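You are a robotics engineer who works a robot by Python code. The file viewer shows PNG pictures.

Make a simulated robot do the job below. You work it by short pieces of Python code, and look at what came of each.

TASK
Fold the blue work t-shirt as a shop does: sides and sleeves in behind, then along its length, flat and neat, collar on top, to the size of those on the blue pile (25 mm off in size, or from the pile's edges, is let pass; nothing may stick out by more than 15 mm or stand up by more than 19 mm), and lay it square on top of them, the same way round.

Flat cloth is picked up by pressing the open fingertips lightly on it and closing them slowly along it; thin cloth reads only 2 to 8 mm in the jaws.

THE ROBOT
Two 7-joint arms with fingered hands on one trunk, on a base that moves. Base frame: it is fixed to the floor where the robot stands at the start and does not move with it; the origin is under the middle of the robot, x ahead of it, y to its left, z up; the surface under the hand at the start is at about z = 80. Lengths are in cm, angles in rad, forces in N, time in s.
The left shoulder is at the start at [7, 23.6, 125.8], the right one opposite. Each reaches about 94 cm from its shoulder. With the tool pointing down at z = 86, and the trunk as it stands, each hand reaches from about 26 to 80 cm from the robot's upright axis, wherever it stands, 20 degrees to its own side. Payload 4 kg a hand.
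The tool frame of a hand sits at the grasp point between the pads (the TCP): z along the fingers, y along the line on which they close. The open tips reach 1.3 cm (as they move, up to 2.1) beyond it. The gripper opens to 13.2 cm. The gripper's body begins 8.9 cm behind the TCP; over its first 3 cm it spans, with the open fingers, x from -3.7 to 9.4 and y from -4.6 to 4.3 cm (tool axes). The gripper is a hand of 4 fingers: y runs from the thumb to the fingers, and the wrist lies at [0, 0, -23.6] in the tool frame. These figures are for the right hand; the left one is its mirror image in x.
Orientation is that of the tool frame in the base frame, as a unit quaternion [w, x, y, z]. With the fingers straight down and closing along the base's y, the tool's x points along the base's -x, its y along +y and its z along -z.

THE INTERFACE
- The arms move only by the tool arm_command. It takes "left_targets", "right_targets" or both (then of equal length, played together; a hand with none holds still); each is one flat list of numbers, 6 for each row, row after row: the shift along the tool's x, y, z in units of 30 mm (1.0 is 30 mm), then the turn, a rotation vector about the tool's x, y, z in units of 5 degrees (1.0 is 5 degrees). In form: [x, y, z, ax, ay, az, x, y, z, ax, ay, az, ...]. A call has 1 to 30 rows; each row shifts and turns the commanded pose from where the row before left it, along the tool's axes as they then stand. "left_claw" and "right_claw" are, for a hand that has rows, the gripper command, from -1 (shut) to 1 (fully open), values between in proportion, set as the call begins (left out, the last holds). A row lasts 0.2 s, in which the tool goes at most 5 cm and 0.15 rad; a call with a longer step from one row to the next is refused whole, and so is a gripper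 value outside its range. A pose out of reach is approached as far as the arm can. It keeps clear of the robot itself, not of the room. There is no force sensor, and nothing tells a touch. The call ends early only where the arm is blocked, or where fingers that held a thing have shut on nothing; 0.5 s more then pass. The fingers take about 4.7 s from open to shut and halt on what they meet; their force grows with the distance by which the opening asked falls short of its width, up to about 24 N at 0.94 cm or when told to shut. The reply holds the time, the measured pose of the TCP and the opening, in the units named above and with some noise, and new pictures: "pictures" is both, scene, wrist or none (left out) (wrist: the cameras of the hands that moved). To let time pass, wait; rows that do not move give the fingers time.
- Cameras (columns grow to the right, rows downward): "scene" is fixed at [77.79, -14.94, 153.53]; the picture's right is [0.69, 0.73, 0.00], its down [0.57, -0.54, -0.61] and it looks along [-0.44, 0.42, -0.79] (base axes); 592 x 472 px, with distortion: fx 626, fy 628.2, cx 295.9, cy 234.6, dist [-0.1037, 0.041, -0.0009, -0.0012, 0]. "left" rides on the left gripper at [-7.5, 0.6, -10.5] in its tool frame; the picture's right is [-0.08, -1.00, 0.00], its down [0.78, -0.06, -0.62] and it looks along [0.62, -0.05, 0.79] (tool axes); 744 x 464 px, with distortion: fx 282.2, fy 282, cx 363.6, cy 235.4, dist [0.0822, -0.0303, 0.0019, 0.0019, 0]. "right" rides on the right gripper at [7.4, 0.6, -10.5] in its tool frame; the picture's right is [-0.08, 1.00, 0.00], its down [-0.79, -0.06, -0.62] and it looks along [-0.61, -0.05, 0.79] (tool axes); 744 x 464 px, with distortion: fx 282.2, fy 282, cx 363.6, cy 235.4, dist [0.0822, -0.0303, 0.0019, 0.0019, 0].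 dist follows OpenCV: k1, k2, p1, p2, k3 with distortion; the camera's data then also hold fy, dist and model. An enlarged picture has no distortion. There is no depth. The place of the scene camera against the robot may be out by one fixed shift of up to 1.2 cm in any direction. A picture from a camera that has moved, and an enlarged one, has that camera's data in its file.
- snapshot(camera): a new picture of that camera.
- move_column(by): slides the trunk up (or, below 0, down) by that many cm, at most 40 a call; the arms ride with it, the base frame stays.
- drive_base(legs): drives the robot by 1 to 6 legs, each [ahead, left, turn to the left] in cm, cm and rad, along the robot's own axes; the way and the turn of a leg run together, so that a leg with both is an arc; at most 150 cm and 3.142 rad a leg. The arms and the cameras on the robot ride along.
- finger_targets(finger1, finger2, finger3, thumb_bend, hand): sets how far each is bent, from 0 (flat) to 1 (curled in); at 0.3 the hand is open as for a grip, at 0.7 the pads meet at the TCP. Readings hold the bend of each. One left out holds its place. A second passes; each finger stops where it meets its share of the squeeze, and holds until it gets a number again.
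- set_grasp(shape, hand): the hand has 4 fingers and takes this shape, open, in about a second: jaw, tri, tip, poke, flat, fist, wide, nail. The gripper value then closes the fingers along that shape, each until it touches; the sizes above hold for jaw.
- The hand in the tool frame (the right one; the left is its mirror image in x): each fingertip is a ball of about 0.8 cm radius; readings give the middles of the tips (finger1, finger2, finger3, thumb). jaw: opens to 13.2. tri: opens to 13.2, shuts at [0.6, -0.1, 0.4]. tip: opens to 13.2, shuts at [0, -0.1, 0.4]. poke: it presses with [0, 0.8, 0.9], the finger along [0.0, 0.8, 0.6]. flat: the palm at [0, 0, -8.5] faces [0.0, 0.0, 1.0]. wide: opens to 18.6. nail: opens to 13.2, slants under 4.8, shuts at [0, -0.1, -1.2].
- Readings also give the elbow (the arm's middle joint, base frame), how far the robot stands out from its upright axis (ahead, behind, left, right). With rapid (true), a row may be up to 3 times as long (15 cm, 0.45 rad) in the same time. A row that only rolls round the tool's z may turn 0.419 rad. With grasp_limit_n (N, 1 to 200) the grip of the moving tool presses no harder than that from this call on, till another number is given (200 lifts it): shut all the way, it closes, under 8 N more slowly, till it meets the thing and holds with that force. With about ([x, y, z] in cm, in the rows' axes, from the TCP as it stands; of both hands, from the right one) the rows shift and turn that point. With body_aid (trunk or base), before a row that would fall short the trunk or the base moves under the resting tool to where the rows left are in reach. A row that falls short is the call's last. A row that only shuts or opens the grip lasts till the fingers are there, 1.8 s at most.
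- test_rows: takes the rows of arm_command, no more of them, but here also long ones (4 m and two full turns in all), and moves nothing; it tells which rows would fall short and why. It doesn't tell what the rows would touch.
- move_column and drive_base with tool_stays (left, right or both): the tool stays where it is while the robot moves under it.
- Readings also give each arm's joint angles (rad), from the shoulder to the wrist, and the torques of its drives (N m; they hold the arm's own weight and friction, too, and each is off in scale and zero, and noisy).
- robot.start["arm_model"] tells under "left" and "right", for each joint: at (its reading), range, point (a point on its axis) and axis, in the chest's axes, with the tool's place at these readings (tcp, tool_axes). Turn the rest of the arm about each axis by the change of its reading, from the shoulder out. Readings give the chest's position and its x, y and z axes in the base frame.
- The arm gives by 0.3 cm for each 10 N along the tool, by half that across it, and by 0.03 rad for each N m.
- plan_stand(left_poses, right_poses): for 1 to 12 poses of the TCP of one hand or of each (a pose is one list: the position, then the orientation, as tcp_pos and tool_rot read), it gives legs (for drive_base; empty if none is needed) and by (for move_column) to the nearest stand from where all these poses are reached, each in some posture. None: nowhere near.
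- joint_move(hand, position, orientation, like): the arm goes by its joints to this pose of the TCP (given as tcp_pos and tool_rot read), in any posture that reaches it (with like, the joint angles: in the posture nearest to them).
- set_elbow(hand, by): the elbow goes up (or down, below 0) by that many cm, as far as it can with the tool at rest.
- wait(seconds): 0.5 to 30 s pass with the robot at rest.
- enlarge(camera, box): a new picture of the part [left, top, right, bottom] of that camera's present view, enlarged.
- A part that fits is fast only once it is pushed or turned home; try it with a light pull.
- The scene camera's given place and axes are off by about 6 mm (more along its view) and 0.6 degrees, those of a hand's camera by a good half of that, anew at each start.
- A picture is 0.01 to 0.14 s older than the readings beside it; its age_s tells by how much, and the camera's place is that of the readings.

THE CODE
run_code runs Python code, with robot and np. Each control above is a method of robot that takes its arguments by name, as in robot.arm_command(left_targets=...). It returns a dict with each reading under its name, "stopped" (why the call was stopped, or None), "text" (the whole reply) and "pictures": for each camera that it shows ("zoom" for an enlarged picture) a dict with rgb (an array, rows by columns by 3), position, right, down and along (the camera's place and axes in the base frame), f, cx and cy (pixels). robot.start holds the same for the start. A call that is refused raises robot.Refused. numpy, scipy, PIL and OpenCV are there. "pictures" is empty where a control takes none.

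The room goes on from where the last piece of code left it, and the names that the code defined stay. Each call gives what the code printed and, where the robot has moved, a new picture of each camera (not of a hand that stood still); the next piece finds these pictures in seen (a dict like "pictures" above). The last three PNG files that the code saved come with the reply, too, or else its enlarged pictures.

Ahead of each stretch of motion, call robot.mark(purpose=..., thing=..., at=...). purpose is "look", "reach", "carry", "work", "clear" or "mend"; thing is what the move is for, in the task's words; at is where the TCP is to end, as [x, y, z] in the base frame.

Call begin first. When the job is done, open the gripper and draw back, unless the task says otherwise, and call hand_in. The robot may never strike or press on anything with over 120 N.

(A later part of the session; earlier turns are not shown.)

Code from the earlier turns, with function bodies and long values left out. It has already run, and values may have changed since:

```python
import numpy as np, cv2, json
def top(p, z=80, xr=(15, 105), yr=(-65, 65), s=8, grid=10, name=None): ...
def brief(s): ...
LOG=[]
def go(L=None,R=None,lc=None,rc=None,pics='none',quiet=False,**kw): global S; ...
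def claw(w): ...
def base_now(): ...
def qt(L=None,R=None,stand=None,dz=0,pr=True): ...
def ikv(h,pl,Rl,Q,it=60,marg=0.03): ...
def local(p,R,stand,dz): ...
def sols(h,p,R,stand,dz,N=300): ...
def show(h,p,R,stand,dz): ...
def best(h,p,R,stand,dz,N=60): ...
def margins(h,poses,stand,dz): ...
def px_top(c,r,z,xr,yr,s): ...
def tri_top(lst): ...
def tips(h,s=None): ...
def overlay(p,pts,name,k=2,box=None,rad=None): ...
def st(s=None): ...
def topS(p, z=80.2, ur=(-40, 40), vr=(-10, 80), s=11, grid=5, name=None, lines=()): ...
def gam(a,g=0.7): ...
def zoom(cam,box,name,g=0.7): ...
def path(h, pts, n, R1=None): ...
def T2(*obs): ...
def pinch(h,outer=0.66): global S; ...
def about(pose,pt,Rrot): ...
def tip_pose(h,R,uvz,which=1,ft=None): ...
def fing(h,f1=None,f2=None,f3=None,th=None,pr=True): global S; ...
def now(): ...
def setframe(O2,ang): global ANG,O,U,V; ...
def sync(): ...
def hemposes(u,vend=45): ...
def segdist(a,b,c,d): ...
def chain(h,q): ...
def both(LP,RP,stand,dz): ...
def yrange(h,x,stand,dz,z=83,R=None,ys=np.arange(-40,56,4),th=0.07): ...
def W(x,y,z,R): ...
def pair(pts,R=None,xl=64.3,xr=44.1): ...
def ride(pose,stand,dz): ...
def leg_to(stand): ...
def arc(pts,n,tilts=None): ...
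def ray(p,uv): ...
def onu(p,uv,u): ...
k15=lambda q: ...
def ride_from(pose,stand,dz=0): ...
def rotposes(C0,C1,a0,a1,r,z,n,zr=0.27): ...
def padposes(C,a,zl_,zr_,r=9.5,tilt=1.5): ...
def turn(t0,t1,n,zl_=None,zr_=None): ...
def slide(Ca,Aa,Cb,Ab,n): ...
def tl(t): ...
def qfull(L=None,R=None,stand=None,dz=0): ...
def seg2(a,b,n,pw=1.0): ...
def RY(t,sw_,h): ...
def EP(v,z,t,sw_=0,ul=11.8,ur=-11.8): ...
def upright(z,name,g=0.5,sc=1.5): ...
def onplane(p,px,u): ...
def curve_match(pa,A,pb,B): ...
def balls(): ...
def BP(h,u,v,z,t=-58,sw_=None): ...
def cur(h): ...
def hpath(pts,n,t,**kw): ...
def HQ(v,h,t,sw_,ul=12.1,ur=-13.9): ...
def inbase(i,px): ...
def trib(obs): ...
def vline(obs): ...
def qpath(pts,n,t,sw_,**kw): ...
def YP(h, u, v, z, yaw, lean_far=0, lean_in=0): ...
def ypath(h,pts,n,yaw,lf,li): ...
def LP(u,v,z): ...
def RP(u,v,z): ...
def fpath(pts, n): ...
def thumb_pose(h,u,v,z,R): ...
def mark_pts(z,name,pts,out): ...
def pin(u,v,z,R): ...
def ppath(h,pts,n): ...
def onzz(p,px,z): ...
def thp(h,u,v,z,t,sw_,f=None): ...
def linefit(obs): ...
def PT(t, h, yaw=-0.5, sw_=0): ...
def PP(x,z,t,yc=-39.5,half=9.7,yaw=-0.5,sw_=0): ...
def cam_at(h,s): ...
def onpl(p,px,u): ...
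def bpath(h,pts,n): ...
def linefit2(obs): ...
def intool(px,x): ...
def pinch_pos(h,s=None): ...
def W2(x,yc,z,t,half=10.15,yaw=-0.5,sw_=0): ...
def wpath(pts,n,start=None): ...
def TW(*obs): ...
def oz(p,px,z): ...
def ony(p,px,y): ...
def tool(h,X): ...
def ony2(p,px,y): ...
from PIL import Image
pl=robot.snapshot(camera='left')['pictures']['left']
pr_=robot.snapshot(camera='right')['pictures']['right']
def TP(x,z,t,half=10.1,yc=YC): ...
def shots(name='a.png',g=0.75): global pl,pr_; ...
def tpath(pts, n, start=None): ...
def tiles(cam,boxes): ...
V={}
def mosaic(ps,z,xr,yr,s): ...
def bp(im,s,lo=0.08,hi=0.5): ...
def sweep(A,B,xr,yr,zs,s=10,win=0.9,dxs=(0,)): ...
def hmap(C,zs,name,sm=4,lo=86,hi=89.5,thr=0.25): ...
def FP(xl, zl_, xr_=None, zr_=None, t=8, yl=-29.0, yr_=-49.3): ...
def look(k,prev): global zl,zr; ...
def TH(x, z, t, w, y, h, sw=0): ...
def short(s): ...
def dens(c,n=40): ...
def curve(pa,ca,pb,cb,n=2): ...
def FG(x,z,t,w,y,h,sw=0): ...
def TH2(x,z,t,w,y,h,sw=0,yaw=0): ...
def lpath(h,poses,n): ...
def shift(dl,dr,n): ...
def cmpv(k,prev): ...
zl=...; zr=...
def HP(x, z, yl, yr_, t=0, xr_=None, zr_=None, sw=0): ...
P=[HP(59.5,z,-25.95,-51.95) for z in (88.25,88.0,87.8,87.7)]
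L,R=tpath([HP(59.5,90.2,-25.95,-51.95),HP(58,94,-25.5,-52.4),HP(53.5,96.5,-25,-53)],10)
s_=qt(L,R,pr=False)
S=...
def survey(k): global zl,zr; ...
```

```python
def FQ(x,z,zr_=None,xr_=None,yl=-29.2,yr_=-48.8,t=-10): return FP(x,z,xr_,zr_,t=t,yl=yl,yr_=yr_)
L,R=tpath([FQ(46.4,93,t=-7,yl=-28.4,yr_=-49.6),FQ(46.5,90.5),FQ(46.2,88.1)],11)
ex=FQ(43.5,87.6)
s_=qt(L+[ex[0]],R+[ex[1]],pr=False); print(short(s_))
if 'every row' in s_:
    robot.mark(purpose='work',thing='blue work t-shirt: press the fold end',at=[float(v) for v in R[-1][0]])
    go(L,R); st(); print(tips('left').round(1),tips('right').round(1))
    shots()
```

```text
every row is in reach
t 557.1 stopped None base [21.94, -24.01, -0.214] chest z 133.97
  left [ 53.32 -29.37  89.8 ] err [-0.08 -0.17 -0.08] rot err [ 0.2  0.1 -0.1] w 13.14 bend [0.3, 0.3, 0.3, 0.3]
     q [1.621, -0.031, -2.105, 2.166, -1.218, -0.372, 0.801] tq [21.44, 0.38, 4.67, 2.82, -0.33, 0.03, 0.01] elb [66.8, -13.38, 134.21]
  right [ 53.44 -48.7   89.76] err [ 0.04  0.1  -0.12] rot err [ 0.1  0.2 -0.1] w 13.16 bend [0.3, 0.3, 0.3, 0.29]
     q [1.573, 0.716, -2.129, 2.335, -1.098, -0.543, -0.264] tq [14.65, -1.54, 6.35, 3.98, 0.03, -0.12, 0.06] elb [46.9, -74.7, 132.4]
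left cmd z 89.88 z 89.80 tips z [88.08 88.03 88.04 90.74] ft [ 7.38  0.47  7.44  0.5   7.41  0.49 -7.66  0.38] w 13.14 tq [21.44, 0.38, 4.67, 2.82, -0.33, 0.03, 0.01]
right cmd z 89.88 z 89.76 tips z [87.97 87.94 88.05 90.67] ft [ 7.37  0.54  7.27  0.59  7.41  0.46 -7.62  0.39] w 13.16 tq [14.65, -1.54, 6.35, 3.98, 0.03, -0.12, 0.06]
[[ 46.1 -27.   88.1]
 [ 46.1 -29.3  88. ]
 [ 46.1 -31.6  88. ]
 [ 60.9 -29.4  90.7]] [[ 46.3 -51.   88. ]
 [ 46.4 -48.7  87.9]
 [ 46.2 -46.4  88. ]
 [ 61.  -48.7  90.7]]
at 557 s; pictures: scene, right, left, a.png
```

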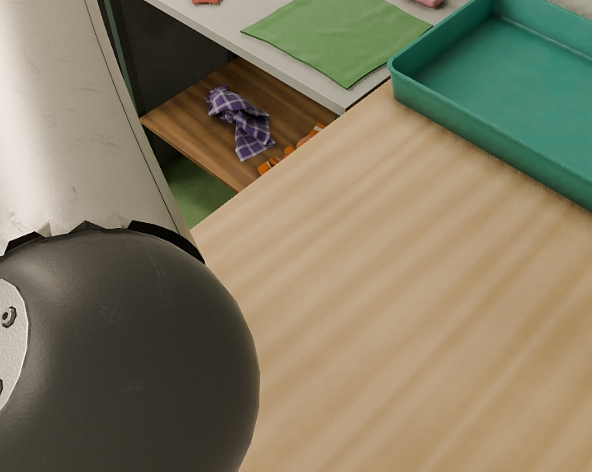

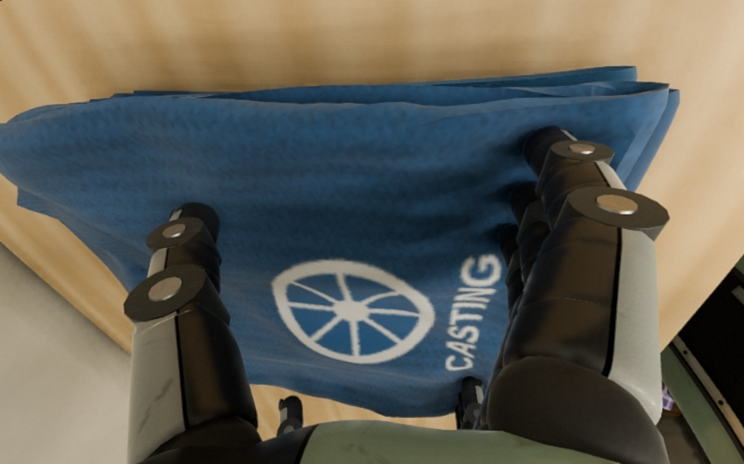

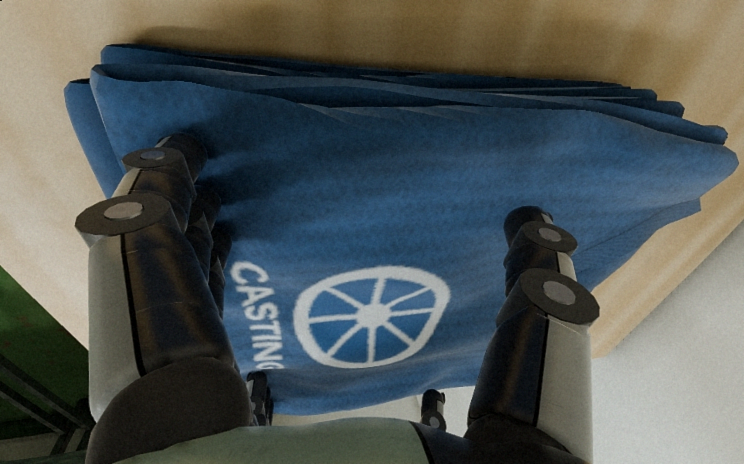

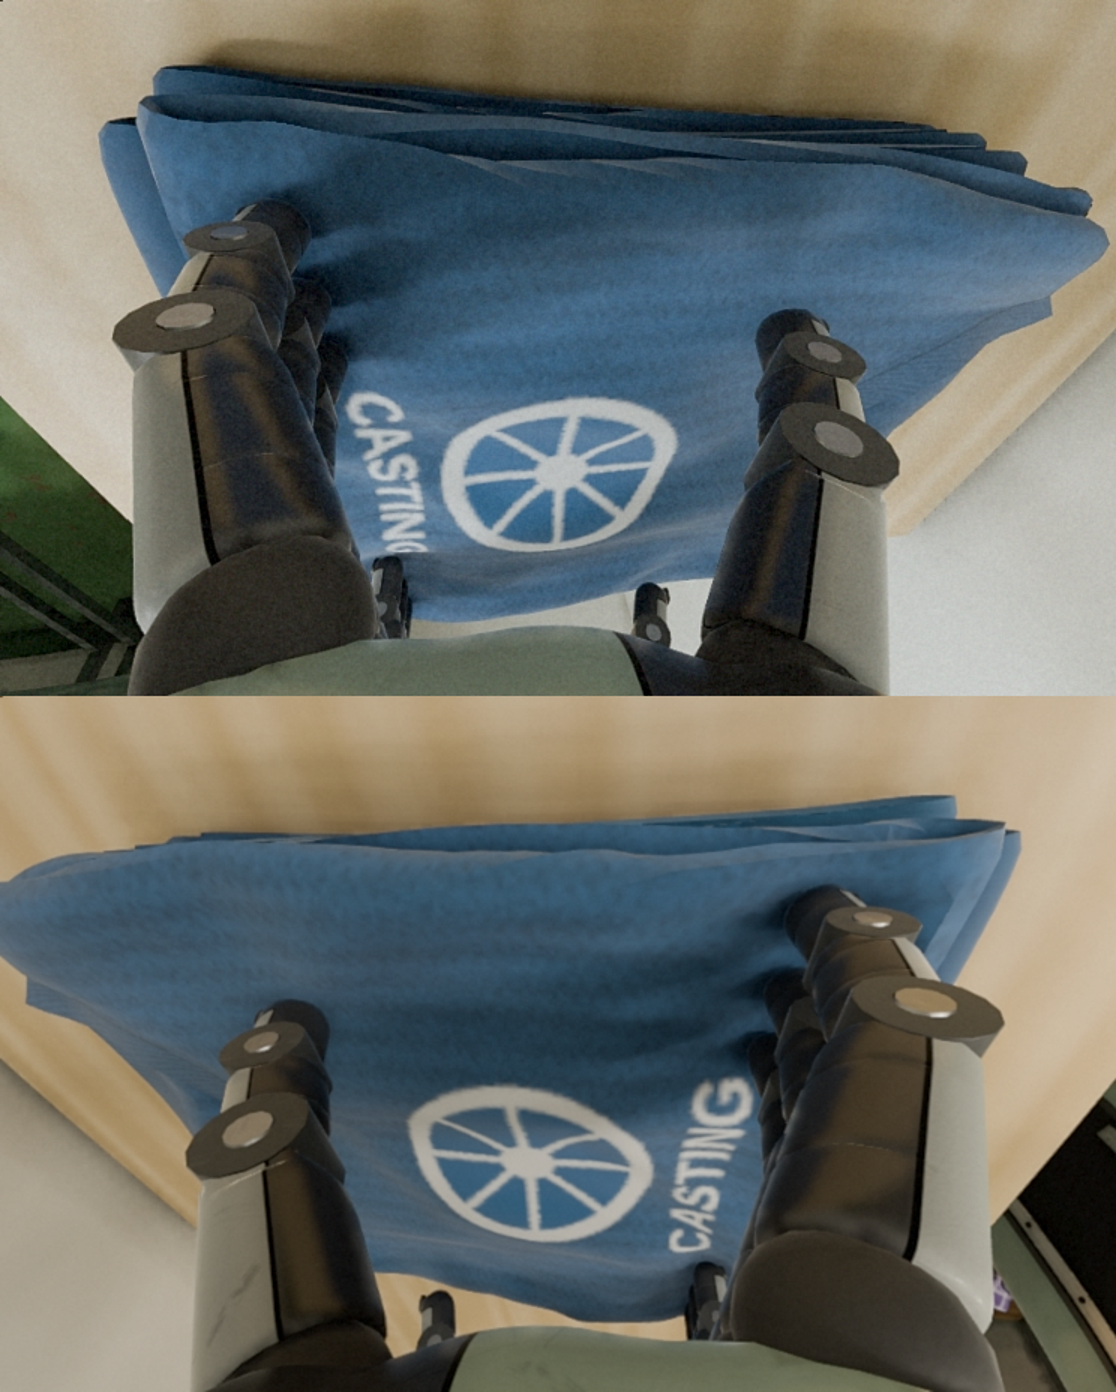

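```python
V['13']=dict(left=[pl],right=[pr_])
P=[FQ(x,z,z+0.15) for x,z in [(46.2,87.85),(46.15,87.6),(46.0,87.5),(45.75,87.5),(45.45,87.5),(45.15,87.5),(45.0,87.5)]]
L=[p[0] for p in P]; R=[p[1] for p in P]
robot.mark(purpose='work',thing='blue work t-shirt: draw it square onto the pile',at=[float(v) for v in R[-1][0]])
go(L,R,quiet=True); st(); print(tips('left').round(1),tips('right').round(1))
def cmpw(k,prev,z=87):
    shots('c.png'); V[k]=dict(left=[pl],right=[pr_]); rows=[]
    for kk in [prev,k]:
        a=top(V[kk]['left'][0],z,(38,80),(-45,-22),14,2); b=top(V[kk]['right'][0],z,(38,80),(-56,-33),14,2)
        rows.append(np.hstack([a,b]))
    Image.fromarray(gam(np.hstack(rows),0.55)).save('a.png')
cmpw('14','13')
```

```text
left cmd z 89.28 z 89.22 tips z [87.5  87.37 87.38 90.16] ft [ 7.38  0.47  7.25  0.61  7.33  0.58 -7.66  0.38] w 13.18 tq [18.62, -1.22, 4.36, 3.63, 0.14, 0.38, -0.01]
right cmd z 89.43 z 89.45 tips z [87.66 87.68 87.68 90.35] ft [ 7.37  0.54  7.34  0.54  7.34  0.54 -7.62  0.39] w 13.16 tq [12.38, -1.13, 4.99, 4.33, -0.01, 0.11, -0.02]
[[ 45.1 -27.   87.5]
 [ 45.2 -29.3  87.4]
 [ 45.2 -31.6  87.4]
 [ 59.9 -29.4  90.2]] [[ 45.2 -50.9  87.7]
 [ 45.2 -48.6  87.7]
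 [ 45.2 -46.3  87.7]
 [ 59.9 -48.7  90.4]]
at 559 s; pictures: scene, right, left, c.png, a.png
```

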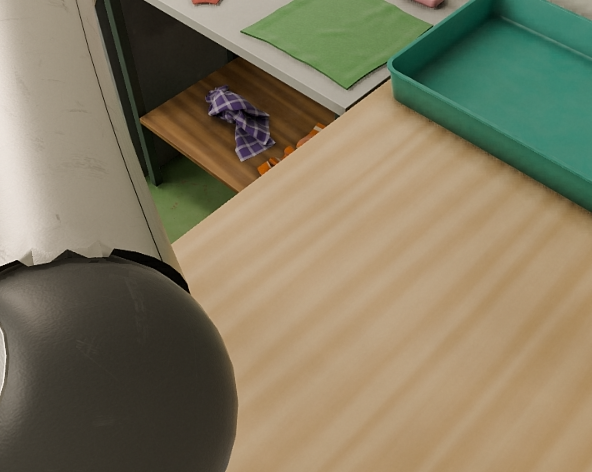

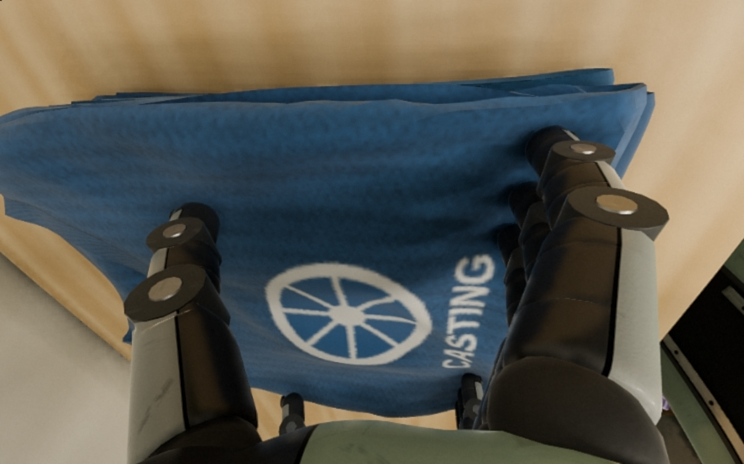

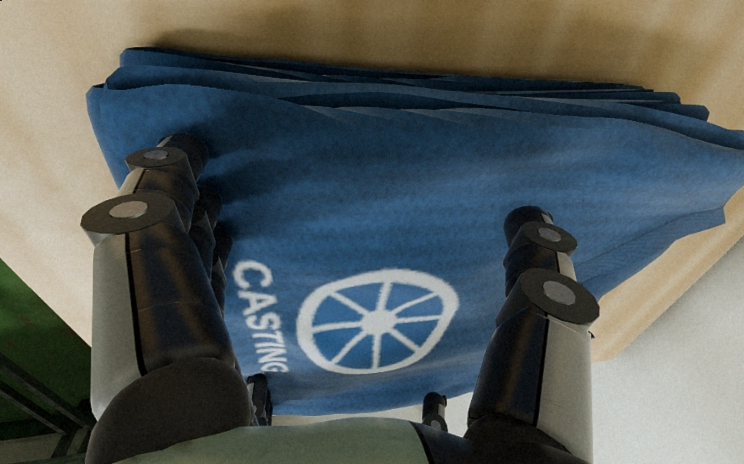

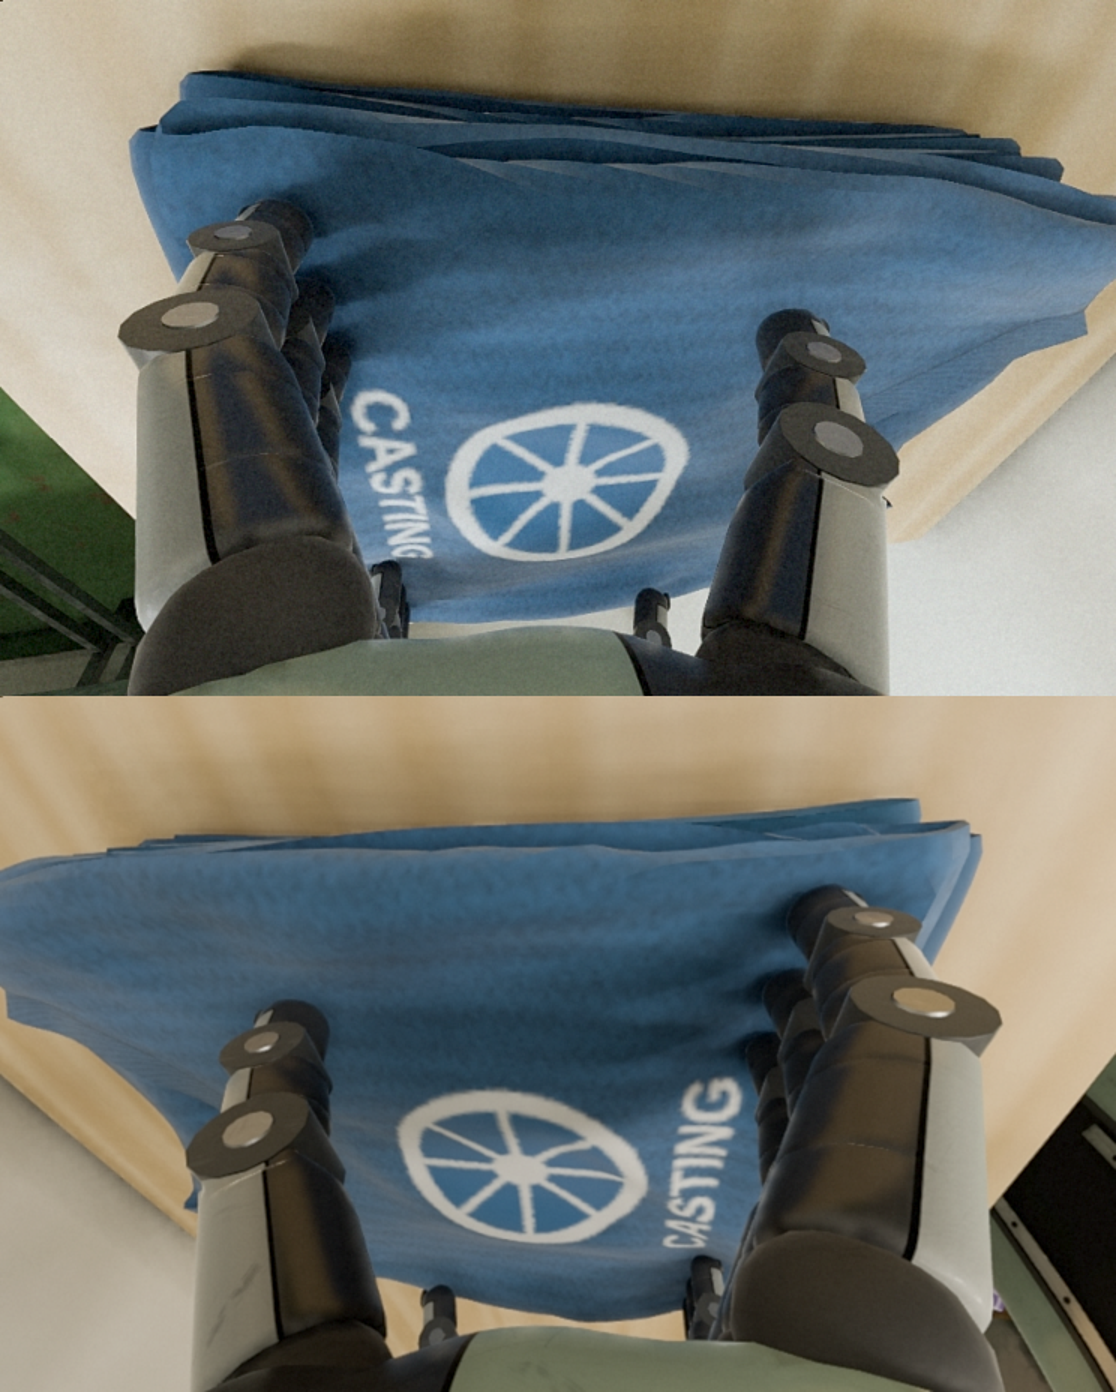

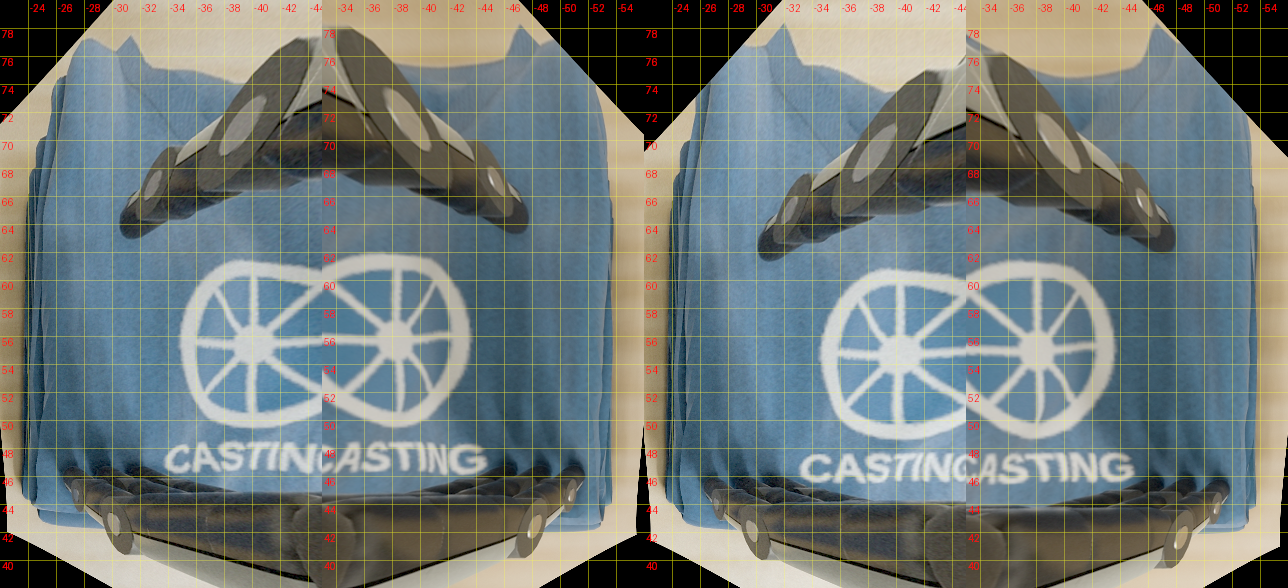

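```python
def both_FG(x,z,t,w,yl=-29.2,yr_=-48.8,xr_=None,zr_=None,sw=0):
    return [FG(x,z,t,w,yl,'left',sw),FG(x if xr_ is None else xr_,z if zr_ is None else zr_,t,w,yr_,'right',sw)]
for t in (-25,-32):
  for sw in (0,8):
    P=[FQ(45,91),both_FG(41,90,t,3.5,sw=sw),both_FG(40.8,86.6,t,3.2,sw=sw),both_FG(43,86.5,t,1,sw=sw),both_FG(40.6,87,t,1,sw=sw),both_FG(37.5,86.5,t,4,sw=sw),both_FG(38,93,t,4,sw=sw)]
    print(t,sw,short(qt([p[0] for p in P],[p[1] for p in P],pr=False)))
```

```text
-25 0 left hand would fall short: row 2, 3, 4, 5, 6, 7 (row 2: the arm would meet the robot's body; short by 5.3 cm and 0.157 rad; the last pose is in reach with the trunk move || right hand would fall short: row 2, 3, 4, 5, 6, 7 (row 2: joint 4, 5 at its end (1 is 
-25 8 left hand would fall short: row 2, 3, 4, 5, 6, 7 (row 2: the arm would meet the robot's body; short by 5.3 cm and 0.157 rad; the last pose is in reach with the trunk move || right hand would fall short: row 2, 3, 4, 5, 6, 7 (row 2: joint 4 at its end (1 is at 
-32 0 left hand would fall short: row 2, 3, 4, 5, 6, 7 (row 2: the arm would meet the robot's body; short by 6.1 cm and 0.244 rad; no clear posture reaches the last pose from h || right hand would fall short: row 2, 3, 4, 5, 6, 7 (row 2: joint 4, 5 at its end (1 is 
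-32 8 left hand would fall short: row 2, 3, 4, 5, 6, 7 (row 2: the arm would meet the robot's body; short by 6.1 cm and 0.262 rad; the last pose is in reach with the trunk move || right hand would fall short: row 2, 3, 4, 5, 6, 7 (row 2: joint 4, 5 at its end (1 is
at 562 s; pictures: scene
```

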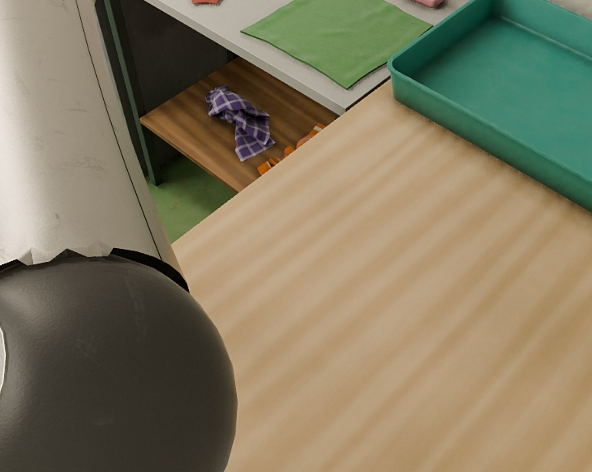

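```python
print({k:v for k,v in S.items() if 'stand' in k or 'out' in k or 'base' in k})
bs=[]
for e in LOG:
    b=e.get('base_pose') or e.get('base')
    if b is not None and (not bs or np.abs(np.array(b)-bs[-1]).max()>0.5): bs.append(np.array(b))
print(bs)
```

```text
{"left joints allow a turn about the tool's z of": [3.84, -2.094], "right joints allow a turn about the tool's z of": [3.316, -2.793], 'stands out': [49.0, 29.0, 30.0, 52.0]}
[]
at 562 s; pictures: none, as the robot has not moved
```

```python
bs=[]
for e in LOG:
    try: b=np.array(base_now(e))
    except Exception as ex_: b=None
    if b is not None and (not bs or np.abs(b-bs[-1]).max()>0.5): bs.append(b)
print(np.round(bs,2).tolist())
def seq(t,sw=0): return [FQ(45,92),both_FG(41,91,t,3.5,sw=sw),both_FG(40.8,86.6,t,3.2,sw=sw),both_FG(43,86.5,t,1,sw=sw),both_FG(40.6,87,t,1,sw=sw),both_FG(37.5,86.5,t,4,sw=sw),both_FG(38,93,t,4,sw=sw),TP(53,97,0,14),TP(70,95,5,12),FP(72,87.3)]
for stand in [(12,-24,-12),(8,-23,-12),(6,-23,-14)]:
  for dz in (0,-8):
    P=seq(-25)
    print(stand,dz,short(qt([p[0] for p in P],[p[1] for p in P],stand,dz,pr=False)))
```

```text
[]
(12, -24, -12) 0 left hand would fall short: row 5, 6, 7, 10 (row 5: the arm would meet the robot's body; short by 0.6 cm and 0.0 rad; another posture of the arm reaches the last pose || right hand would fall short: row 7, 10 (row 7: joint 4, 5 at its end (1 is at the shoulder
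(12, -24, -12) -8 left hand would fall short: row 3, 5, 6, 7 (row 3: the arm would meet the robot's body; short by 3.1 cm and 0.0 rad; another posture of the arm reaches the last pose || right hand would fall short: row 2, 3, 4, 5, 6, 7, 8, 10 (row 2: joint 4 at its end (1 is a
(8, -23, -12) 0 left hand would fall short: row 10 (row 10: joint 3 at its end (1 is at the shoulder); short by 5.7 cm and 0.017 rad; the last pose is in reach with the trunk moved by -1 || right hand would fall short: row 7, 10 (row 7: joint 4 at its end (1 is at the shoulde
(8, -23, -12) -8 left hand would fall short: row 10 (row 10: joint 3 at its end (1 is at the shoulder); short by 4.3 cm and 0.017 rad; another posture of the arm reaches the last pose || right hand would fall short: row 2, 5, 6, 7, 10 (row 2: joint 4, 5 at its end (1 is at the
(6, -23, -14) 0 left hand would fall short: row 10 (row 10: joint 3 at its end (1 is at the shoulder); short by 6.5 cm and 0.035 rad; the last pose is in reach with the trunk moved by -1 || right hand would fall short: row 10 (row 10: joint 3 at its end (1 is at the shoulder)
(6, -23, -14) -8 left hand would fall short: row 10 (row 10: joint 3 at its end (1 is at the shoulder); short by 5.4 cm and 0.035 rad; the last pose is in reach with the trunk moved by -5 || right hand would fall short: row 7, 10 (row 7: joint 4, 5 at its end (1 is at the shou
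at 563 s; pictures: scene
```

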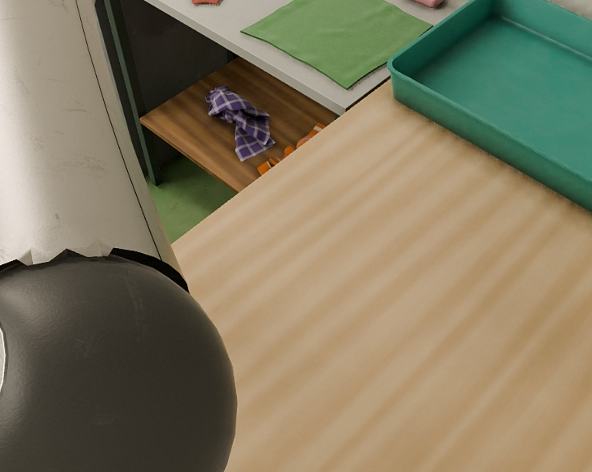

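```python
bs=[]
for e in LOG:
    b=e.get('robot x, y, heading')
    if b is not None and (not bs or np.abs(np.array(b)-bs[-1]).max()>0.5): bs.append(np.array(b))
print(np.round(bs,2).tolist())
for stand in [(8,-20,-12),(8,-19,-16),(7,-18,-18),(9,-20,-8),(9.5,-21.3,-12.3)]:
  for dz in (0,4):
    P=seq(-25)[:-1]; P[5]=both_FG(38.5,86.5,-24,3.6); P[6]=both_FG(40,92,-18,3.6)
    print(stand,dz,short(qt([p[0] for p in P],[p[1] for p in P],stand,dz,pr=False)))
```

```text
[[-0.03, -0.14, -0.0], [21.13, -9.33, -0.0], [12.1, -7.88, -0.14], [9.63, -4.01, 0.35], [8.88, -2.79, 0.0], [-22.11, 6.88, 0.05], [8.19, -5.6, 0.1], [22.44, -8.16, 0.16], [8.22, -6.58, 0.1], [-22.3, 7.01, 0.06], [4.25, -16.49, -0.39], [21.95, -24.01, -0.21]]
(8, -20, -12) 0 every row is in reach
(8, -20, -12) 4 every row is in reach
(8, -19, -16) 0 every row is in reach
(8, -19, -16) 4 every row is in reach
(7, -18, -18) 0 right hand would fall short: row 9 (row 9: joint 3 at its end (1 is at the shoulder); short by 1.2 cm and 0.017 rad; another posture of the arm reaches the last pose
(7, -18, -18) 4 right hand would fall short: row 9 (row 9: joint 3 at its end (1 is at the shoulder); short by 1.8 cm and 0.017 rad; another posture of the arm reaches the last pose
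(9, -20, -8) 0 every row is in reach
(9, -20, -8) 4 every row is in reach
(9.5, -21.3, -12.3) 0 every row is in reach
(9.5, -21.3, -12.3) 4 every row is in reach
at 563 s; pictures: scene
```

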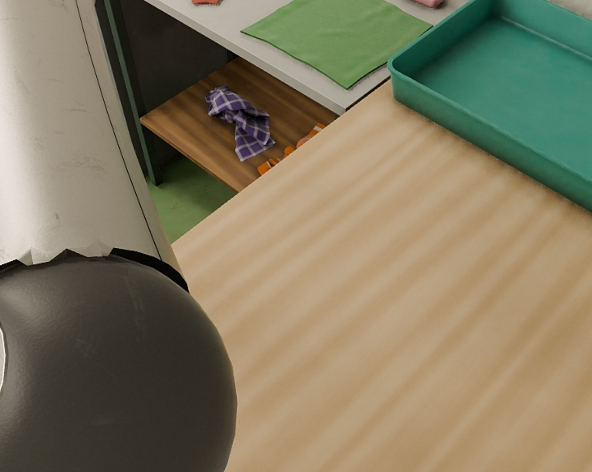

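```python
L,R=tpath([FQ(45.2,89.5),FQ(45,93,t=-9)],6)
robot.mark(purpose='reach',thing='blue work t-shirt: fold end',at=[float(v) for v in R[-1][0]])
go(L,R,quiet=True)
shots(); V['15']=dict(left=[pl],right=[pr_])
S=robot.drive_base(legs=[[-13.5,0.8,0.0]],tool_stays='both'); LOG.append(S); brief(S); sync()
survey('16')
```

```text
t 568.4 stopped None base [8.84, -20.39, -0.209] chest z 133.83
  left [ 52.32 -29.43  94.45] err [ 0.09 -0.23 -0.2 ] rot err [-0.   0.1  0.2] w 13.14 bend [0.3, 0.3, 0.3, 0.3]
     q [1.791, 0.08, -2.084, 1.918, -1.1, -0.098, 0.435] tq [25.7, 1.04, 6.21, 0.17, -0.43, -0.14, 0.06] elb [54.29, -6.01, 140.02]
  right [ 52.42 -48.69  94.46] err [ 0.19  0.11 -0.19] rot err [0.1 0.1 0.2] w 13.18 bend [0.3, 0.3, 0.3, 0.29]
     q [1.716, 0.714, -2.039, 2.04, -1.112, -0.206, -0.504] tq [17.97, -1.92, 8.38, 1.84, 0.07, -0.26, 0.08] elb [34.0, -71.01, 136.48]
at 568 s; pictures: scene, right, left, x2.png, c.png, a.png
```

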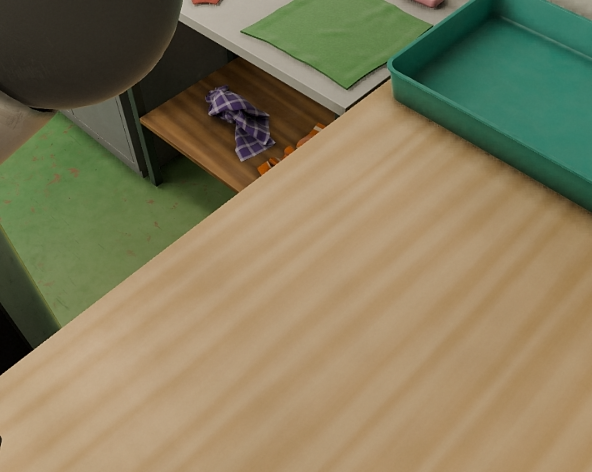

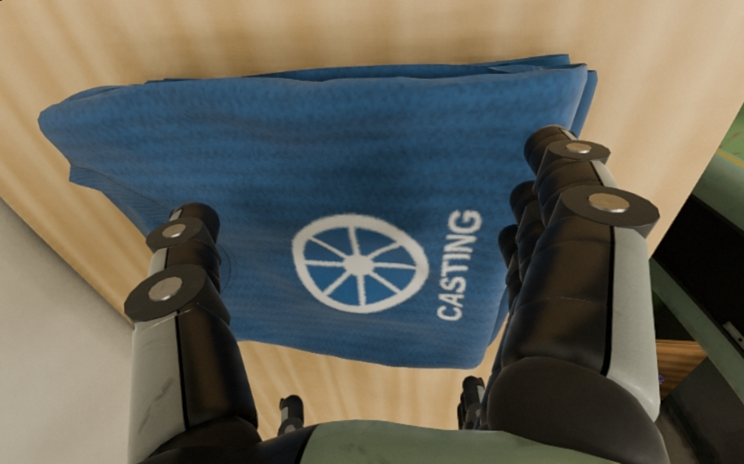

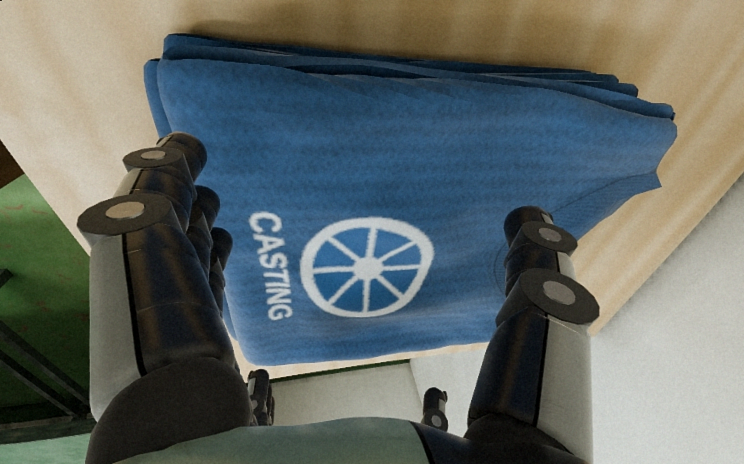

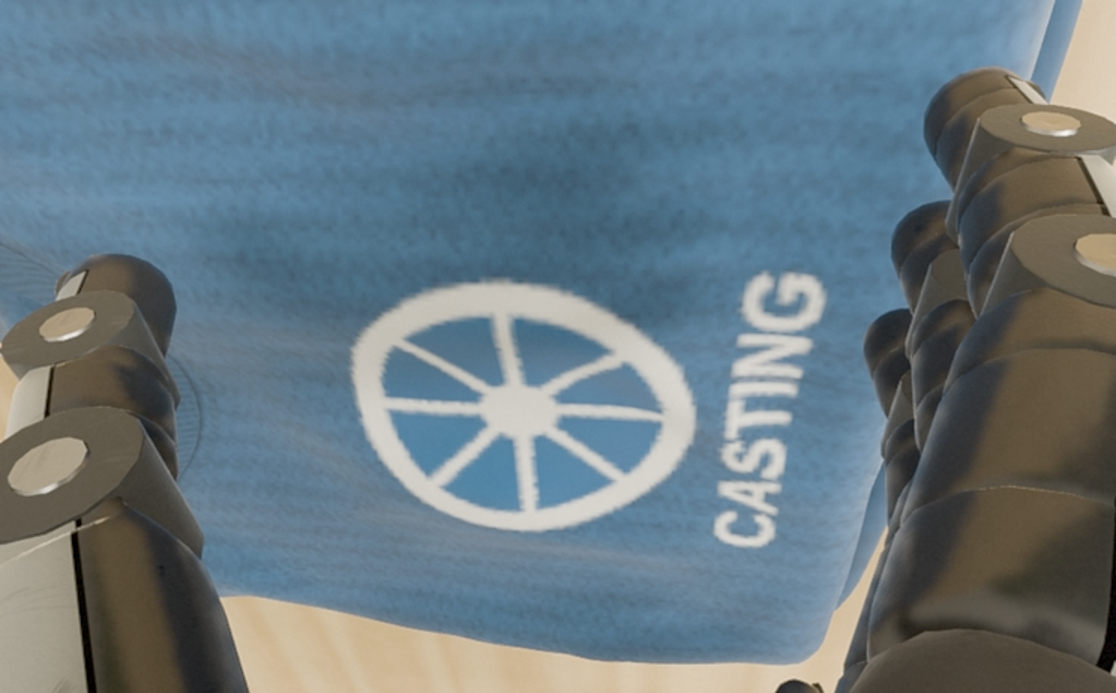

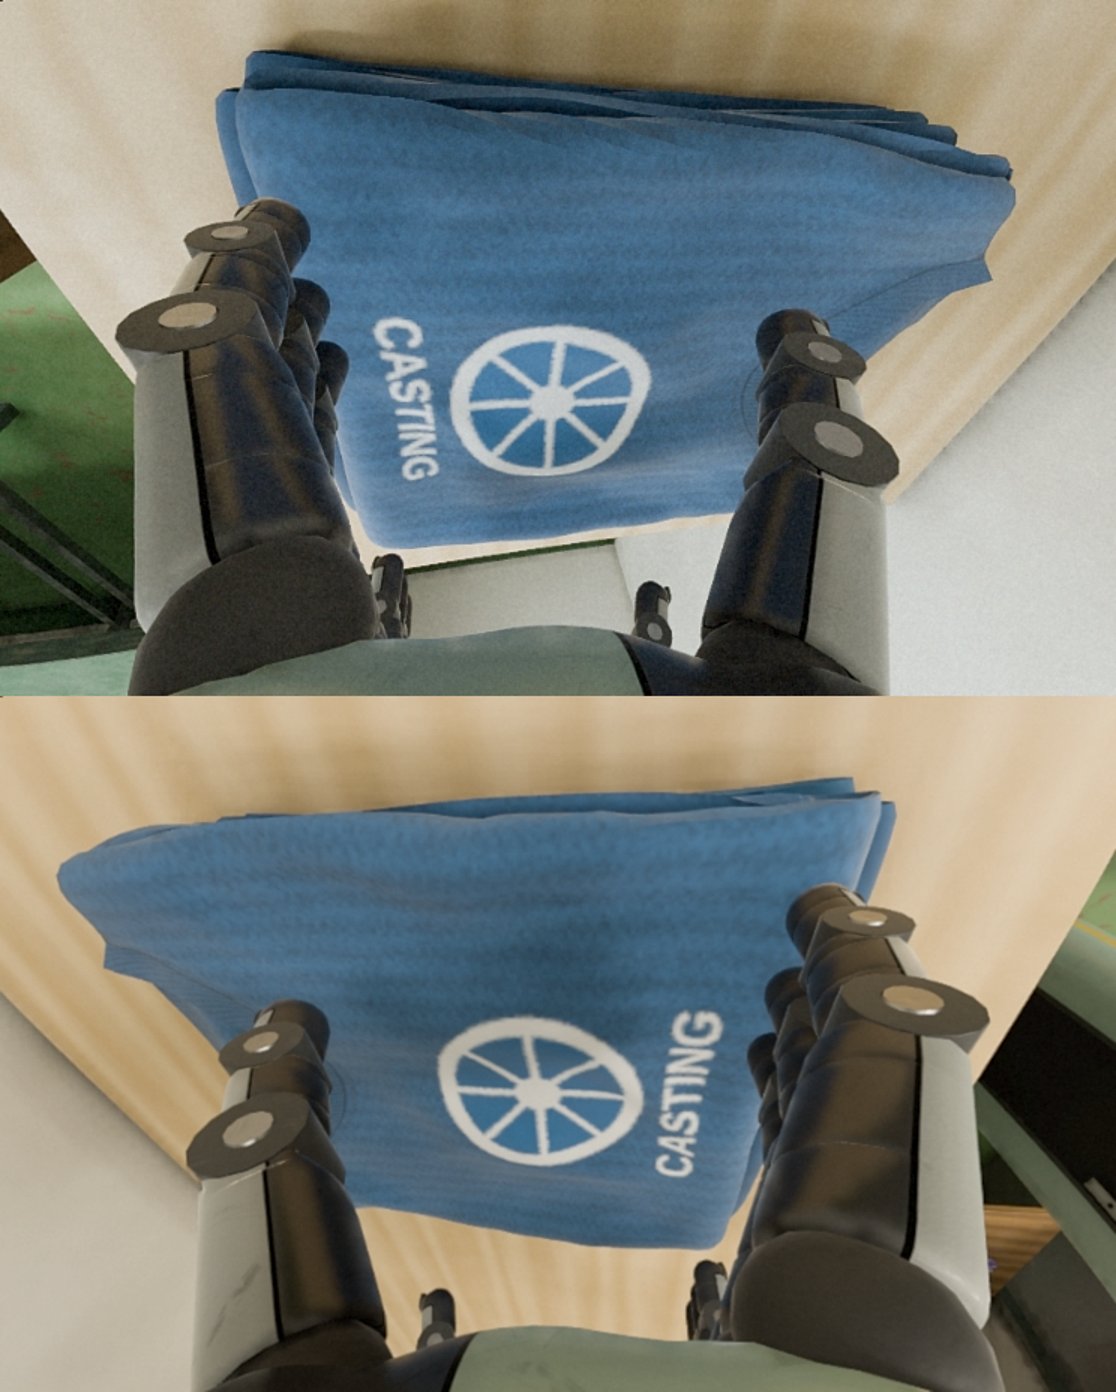

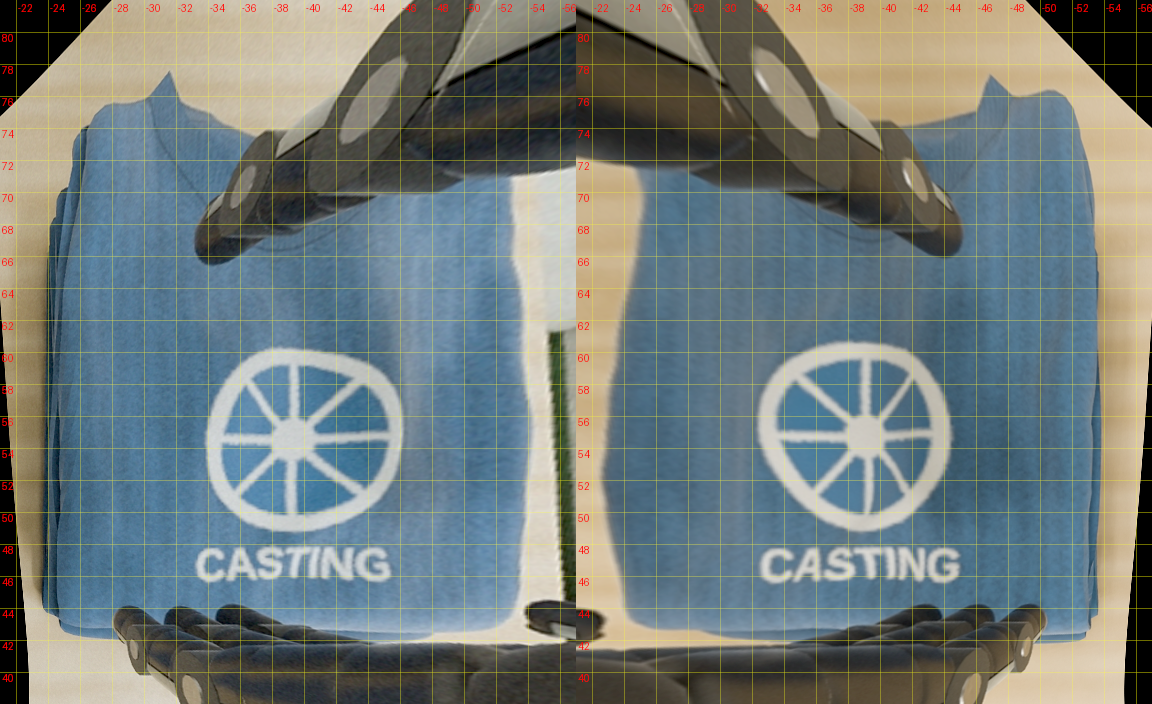

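```python
L,R=tpath([both_FG(42.5,92.3,-18,5.5),both_FG(40.3,90.0,-25,3.6)],17)
s_=qt(L,R,pr=False); print(short(s_))
if 'every row' in s_:
    robot.mark(purpose='reach',thing='blue work t-shirt: fold end',at=[float(v) for v in R[-1][0]])
    go(L,R,lc=claw(3.6),rc=claw(3.6)); print(tips('left').round(1),tips('right').round(1))
    shots(); V['17']=dict(left=[pl],right=[pr_])
    zl=zoom('left',[220,40,460,300],'b.png',0.55); zr=zoom('right',[280,40,520,300],'c.png',0.6)
```

```text
every row is in reach
t 572.3 stopped None base [8.85, -20.38, -0.209] chest z 133.84
  left [ 42.44 -29.13  91.57] err [-0.01  0.07  0.02] rot err [-0.1  0.1 -0.1] w 3.58 bend [0.59, 0.59, 0.59, 0.59]
     q [1.707, -0.316, -2.15, 2.114, -1.354, -0.421, 1.087] tq [18.99, 1.99, 4.33, 2.0, -0.95, -0.09, -0.02] elb [49.41, -18.61, 136.5]
  right [ 42.39 -48.73  91.62] err [-0.06  0.07  0.07] rot err [-0.1  0.1 -0.1] w 3.62 bend [0.59, 0.59, 0.59, 0.59]
     q [1.555, 0.962, -2.18, 2.44, -0.895, -0.86, -0.557] tq [12.41, -1.28, 6.49, 4.08, 0.48, -0.36, -0.01] elb [26.81, -75.99, 131.71]
[[ 40.2 -26.8  90. ]
 [ 40.3 -29.1  90. ]
 [ 40.3 -31.4  90. ]
 [ 45.  -29.1  92.4]] [[ 40.2 -51.1  90.1]
 [ 40.2 -48.7  90.1]
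 [ 40.3 -46.4  90.1]
 [ 45.  -48.8  92.4]]
at 572 s; pictures: scene, right, left, a.png, b.png, c.png
```

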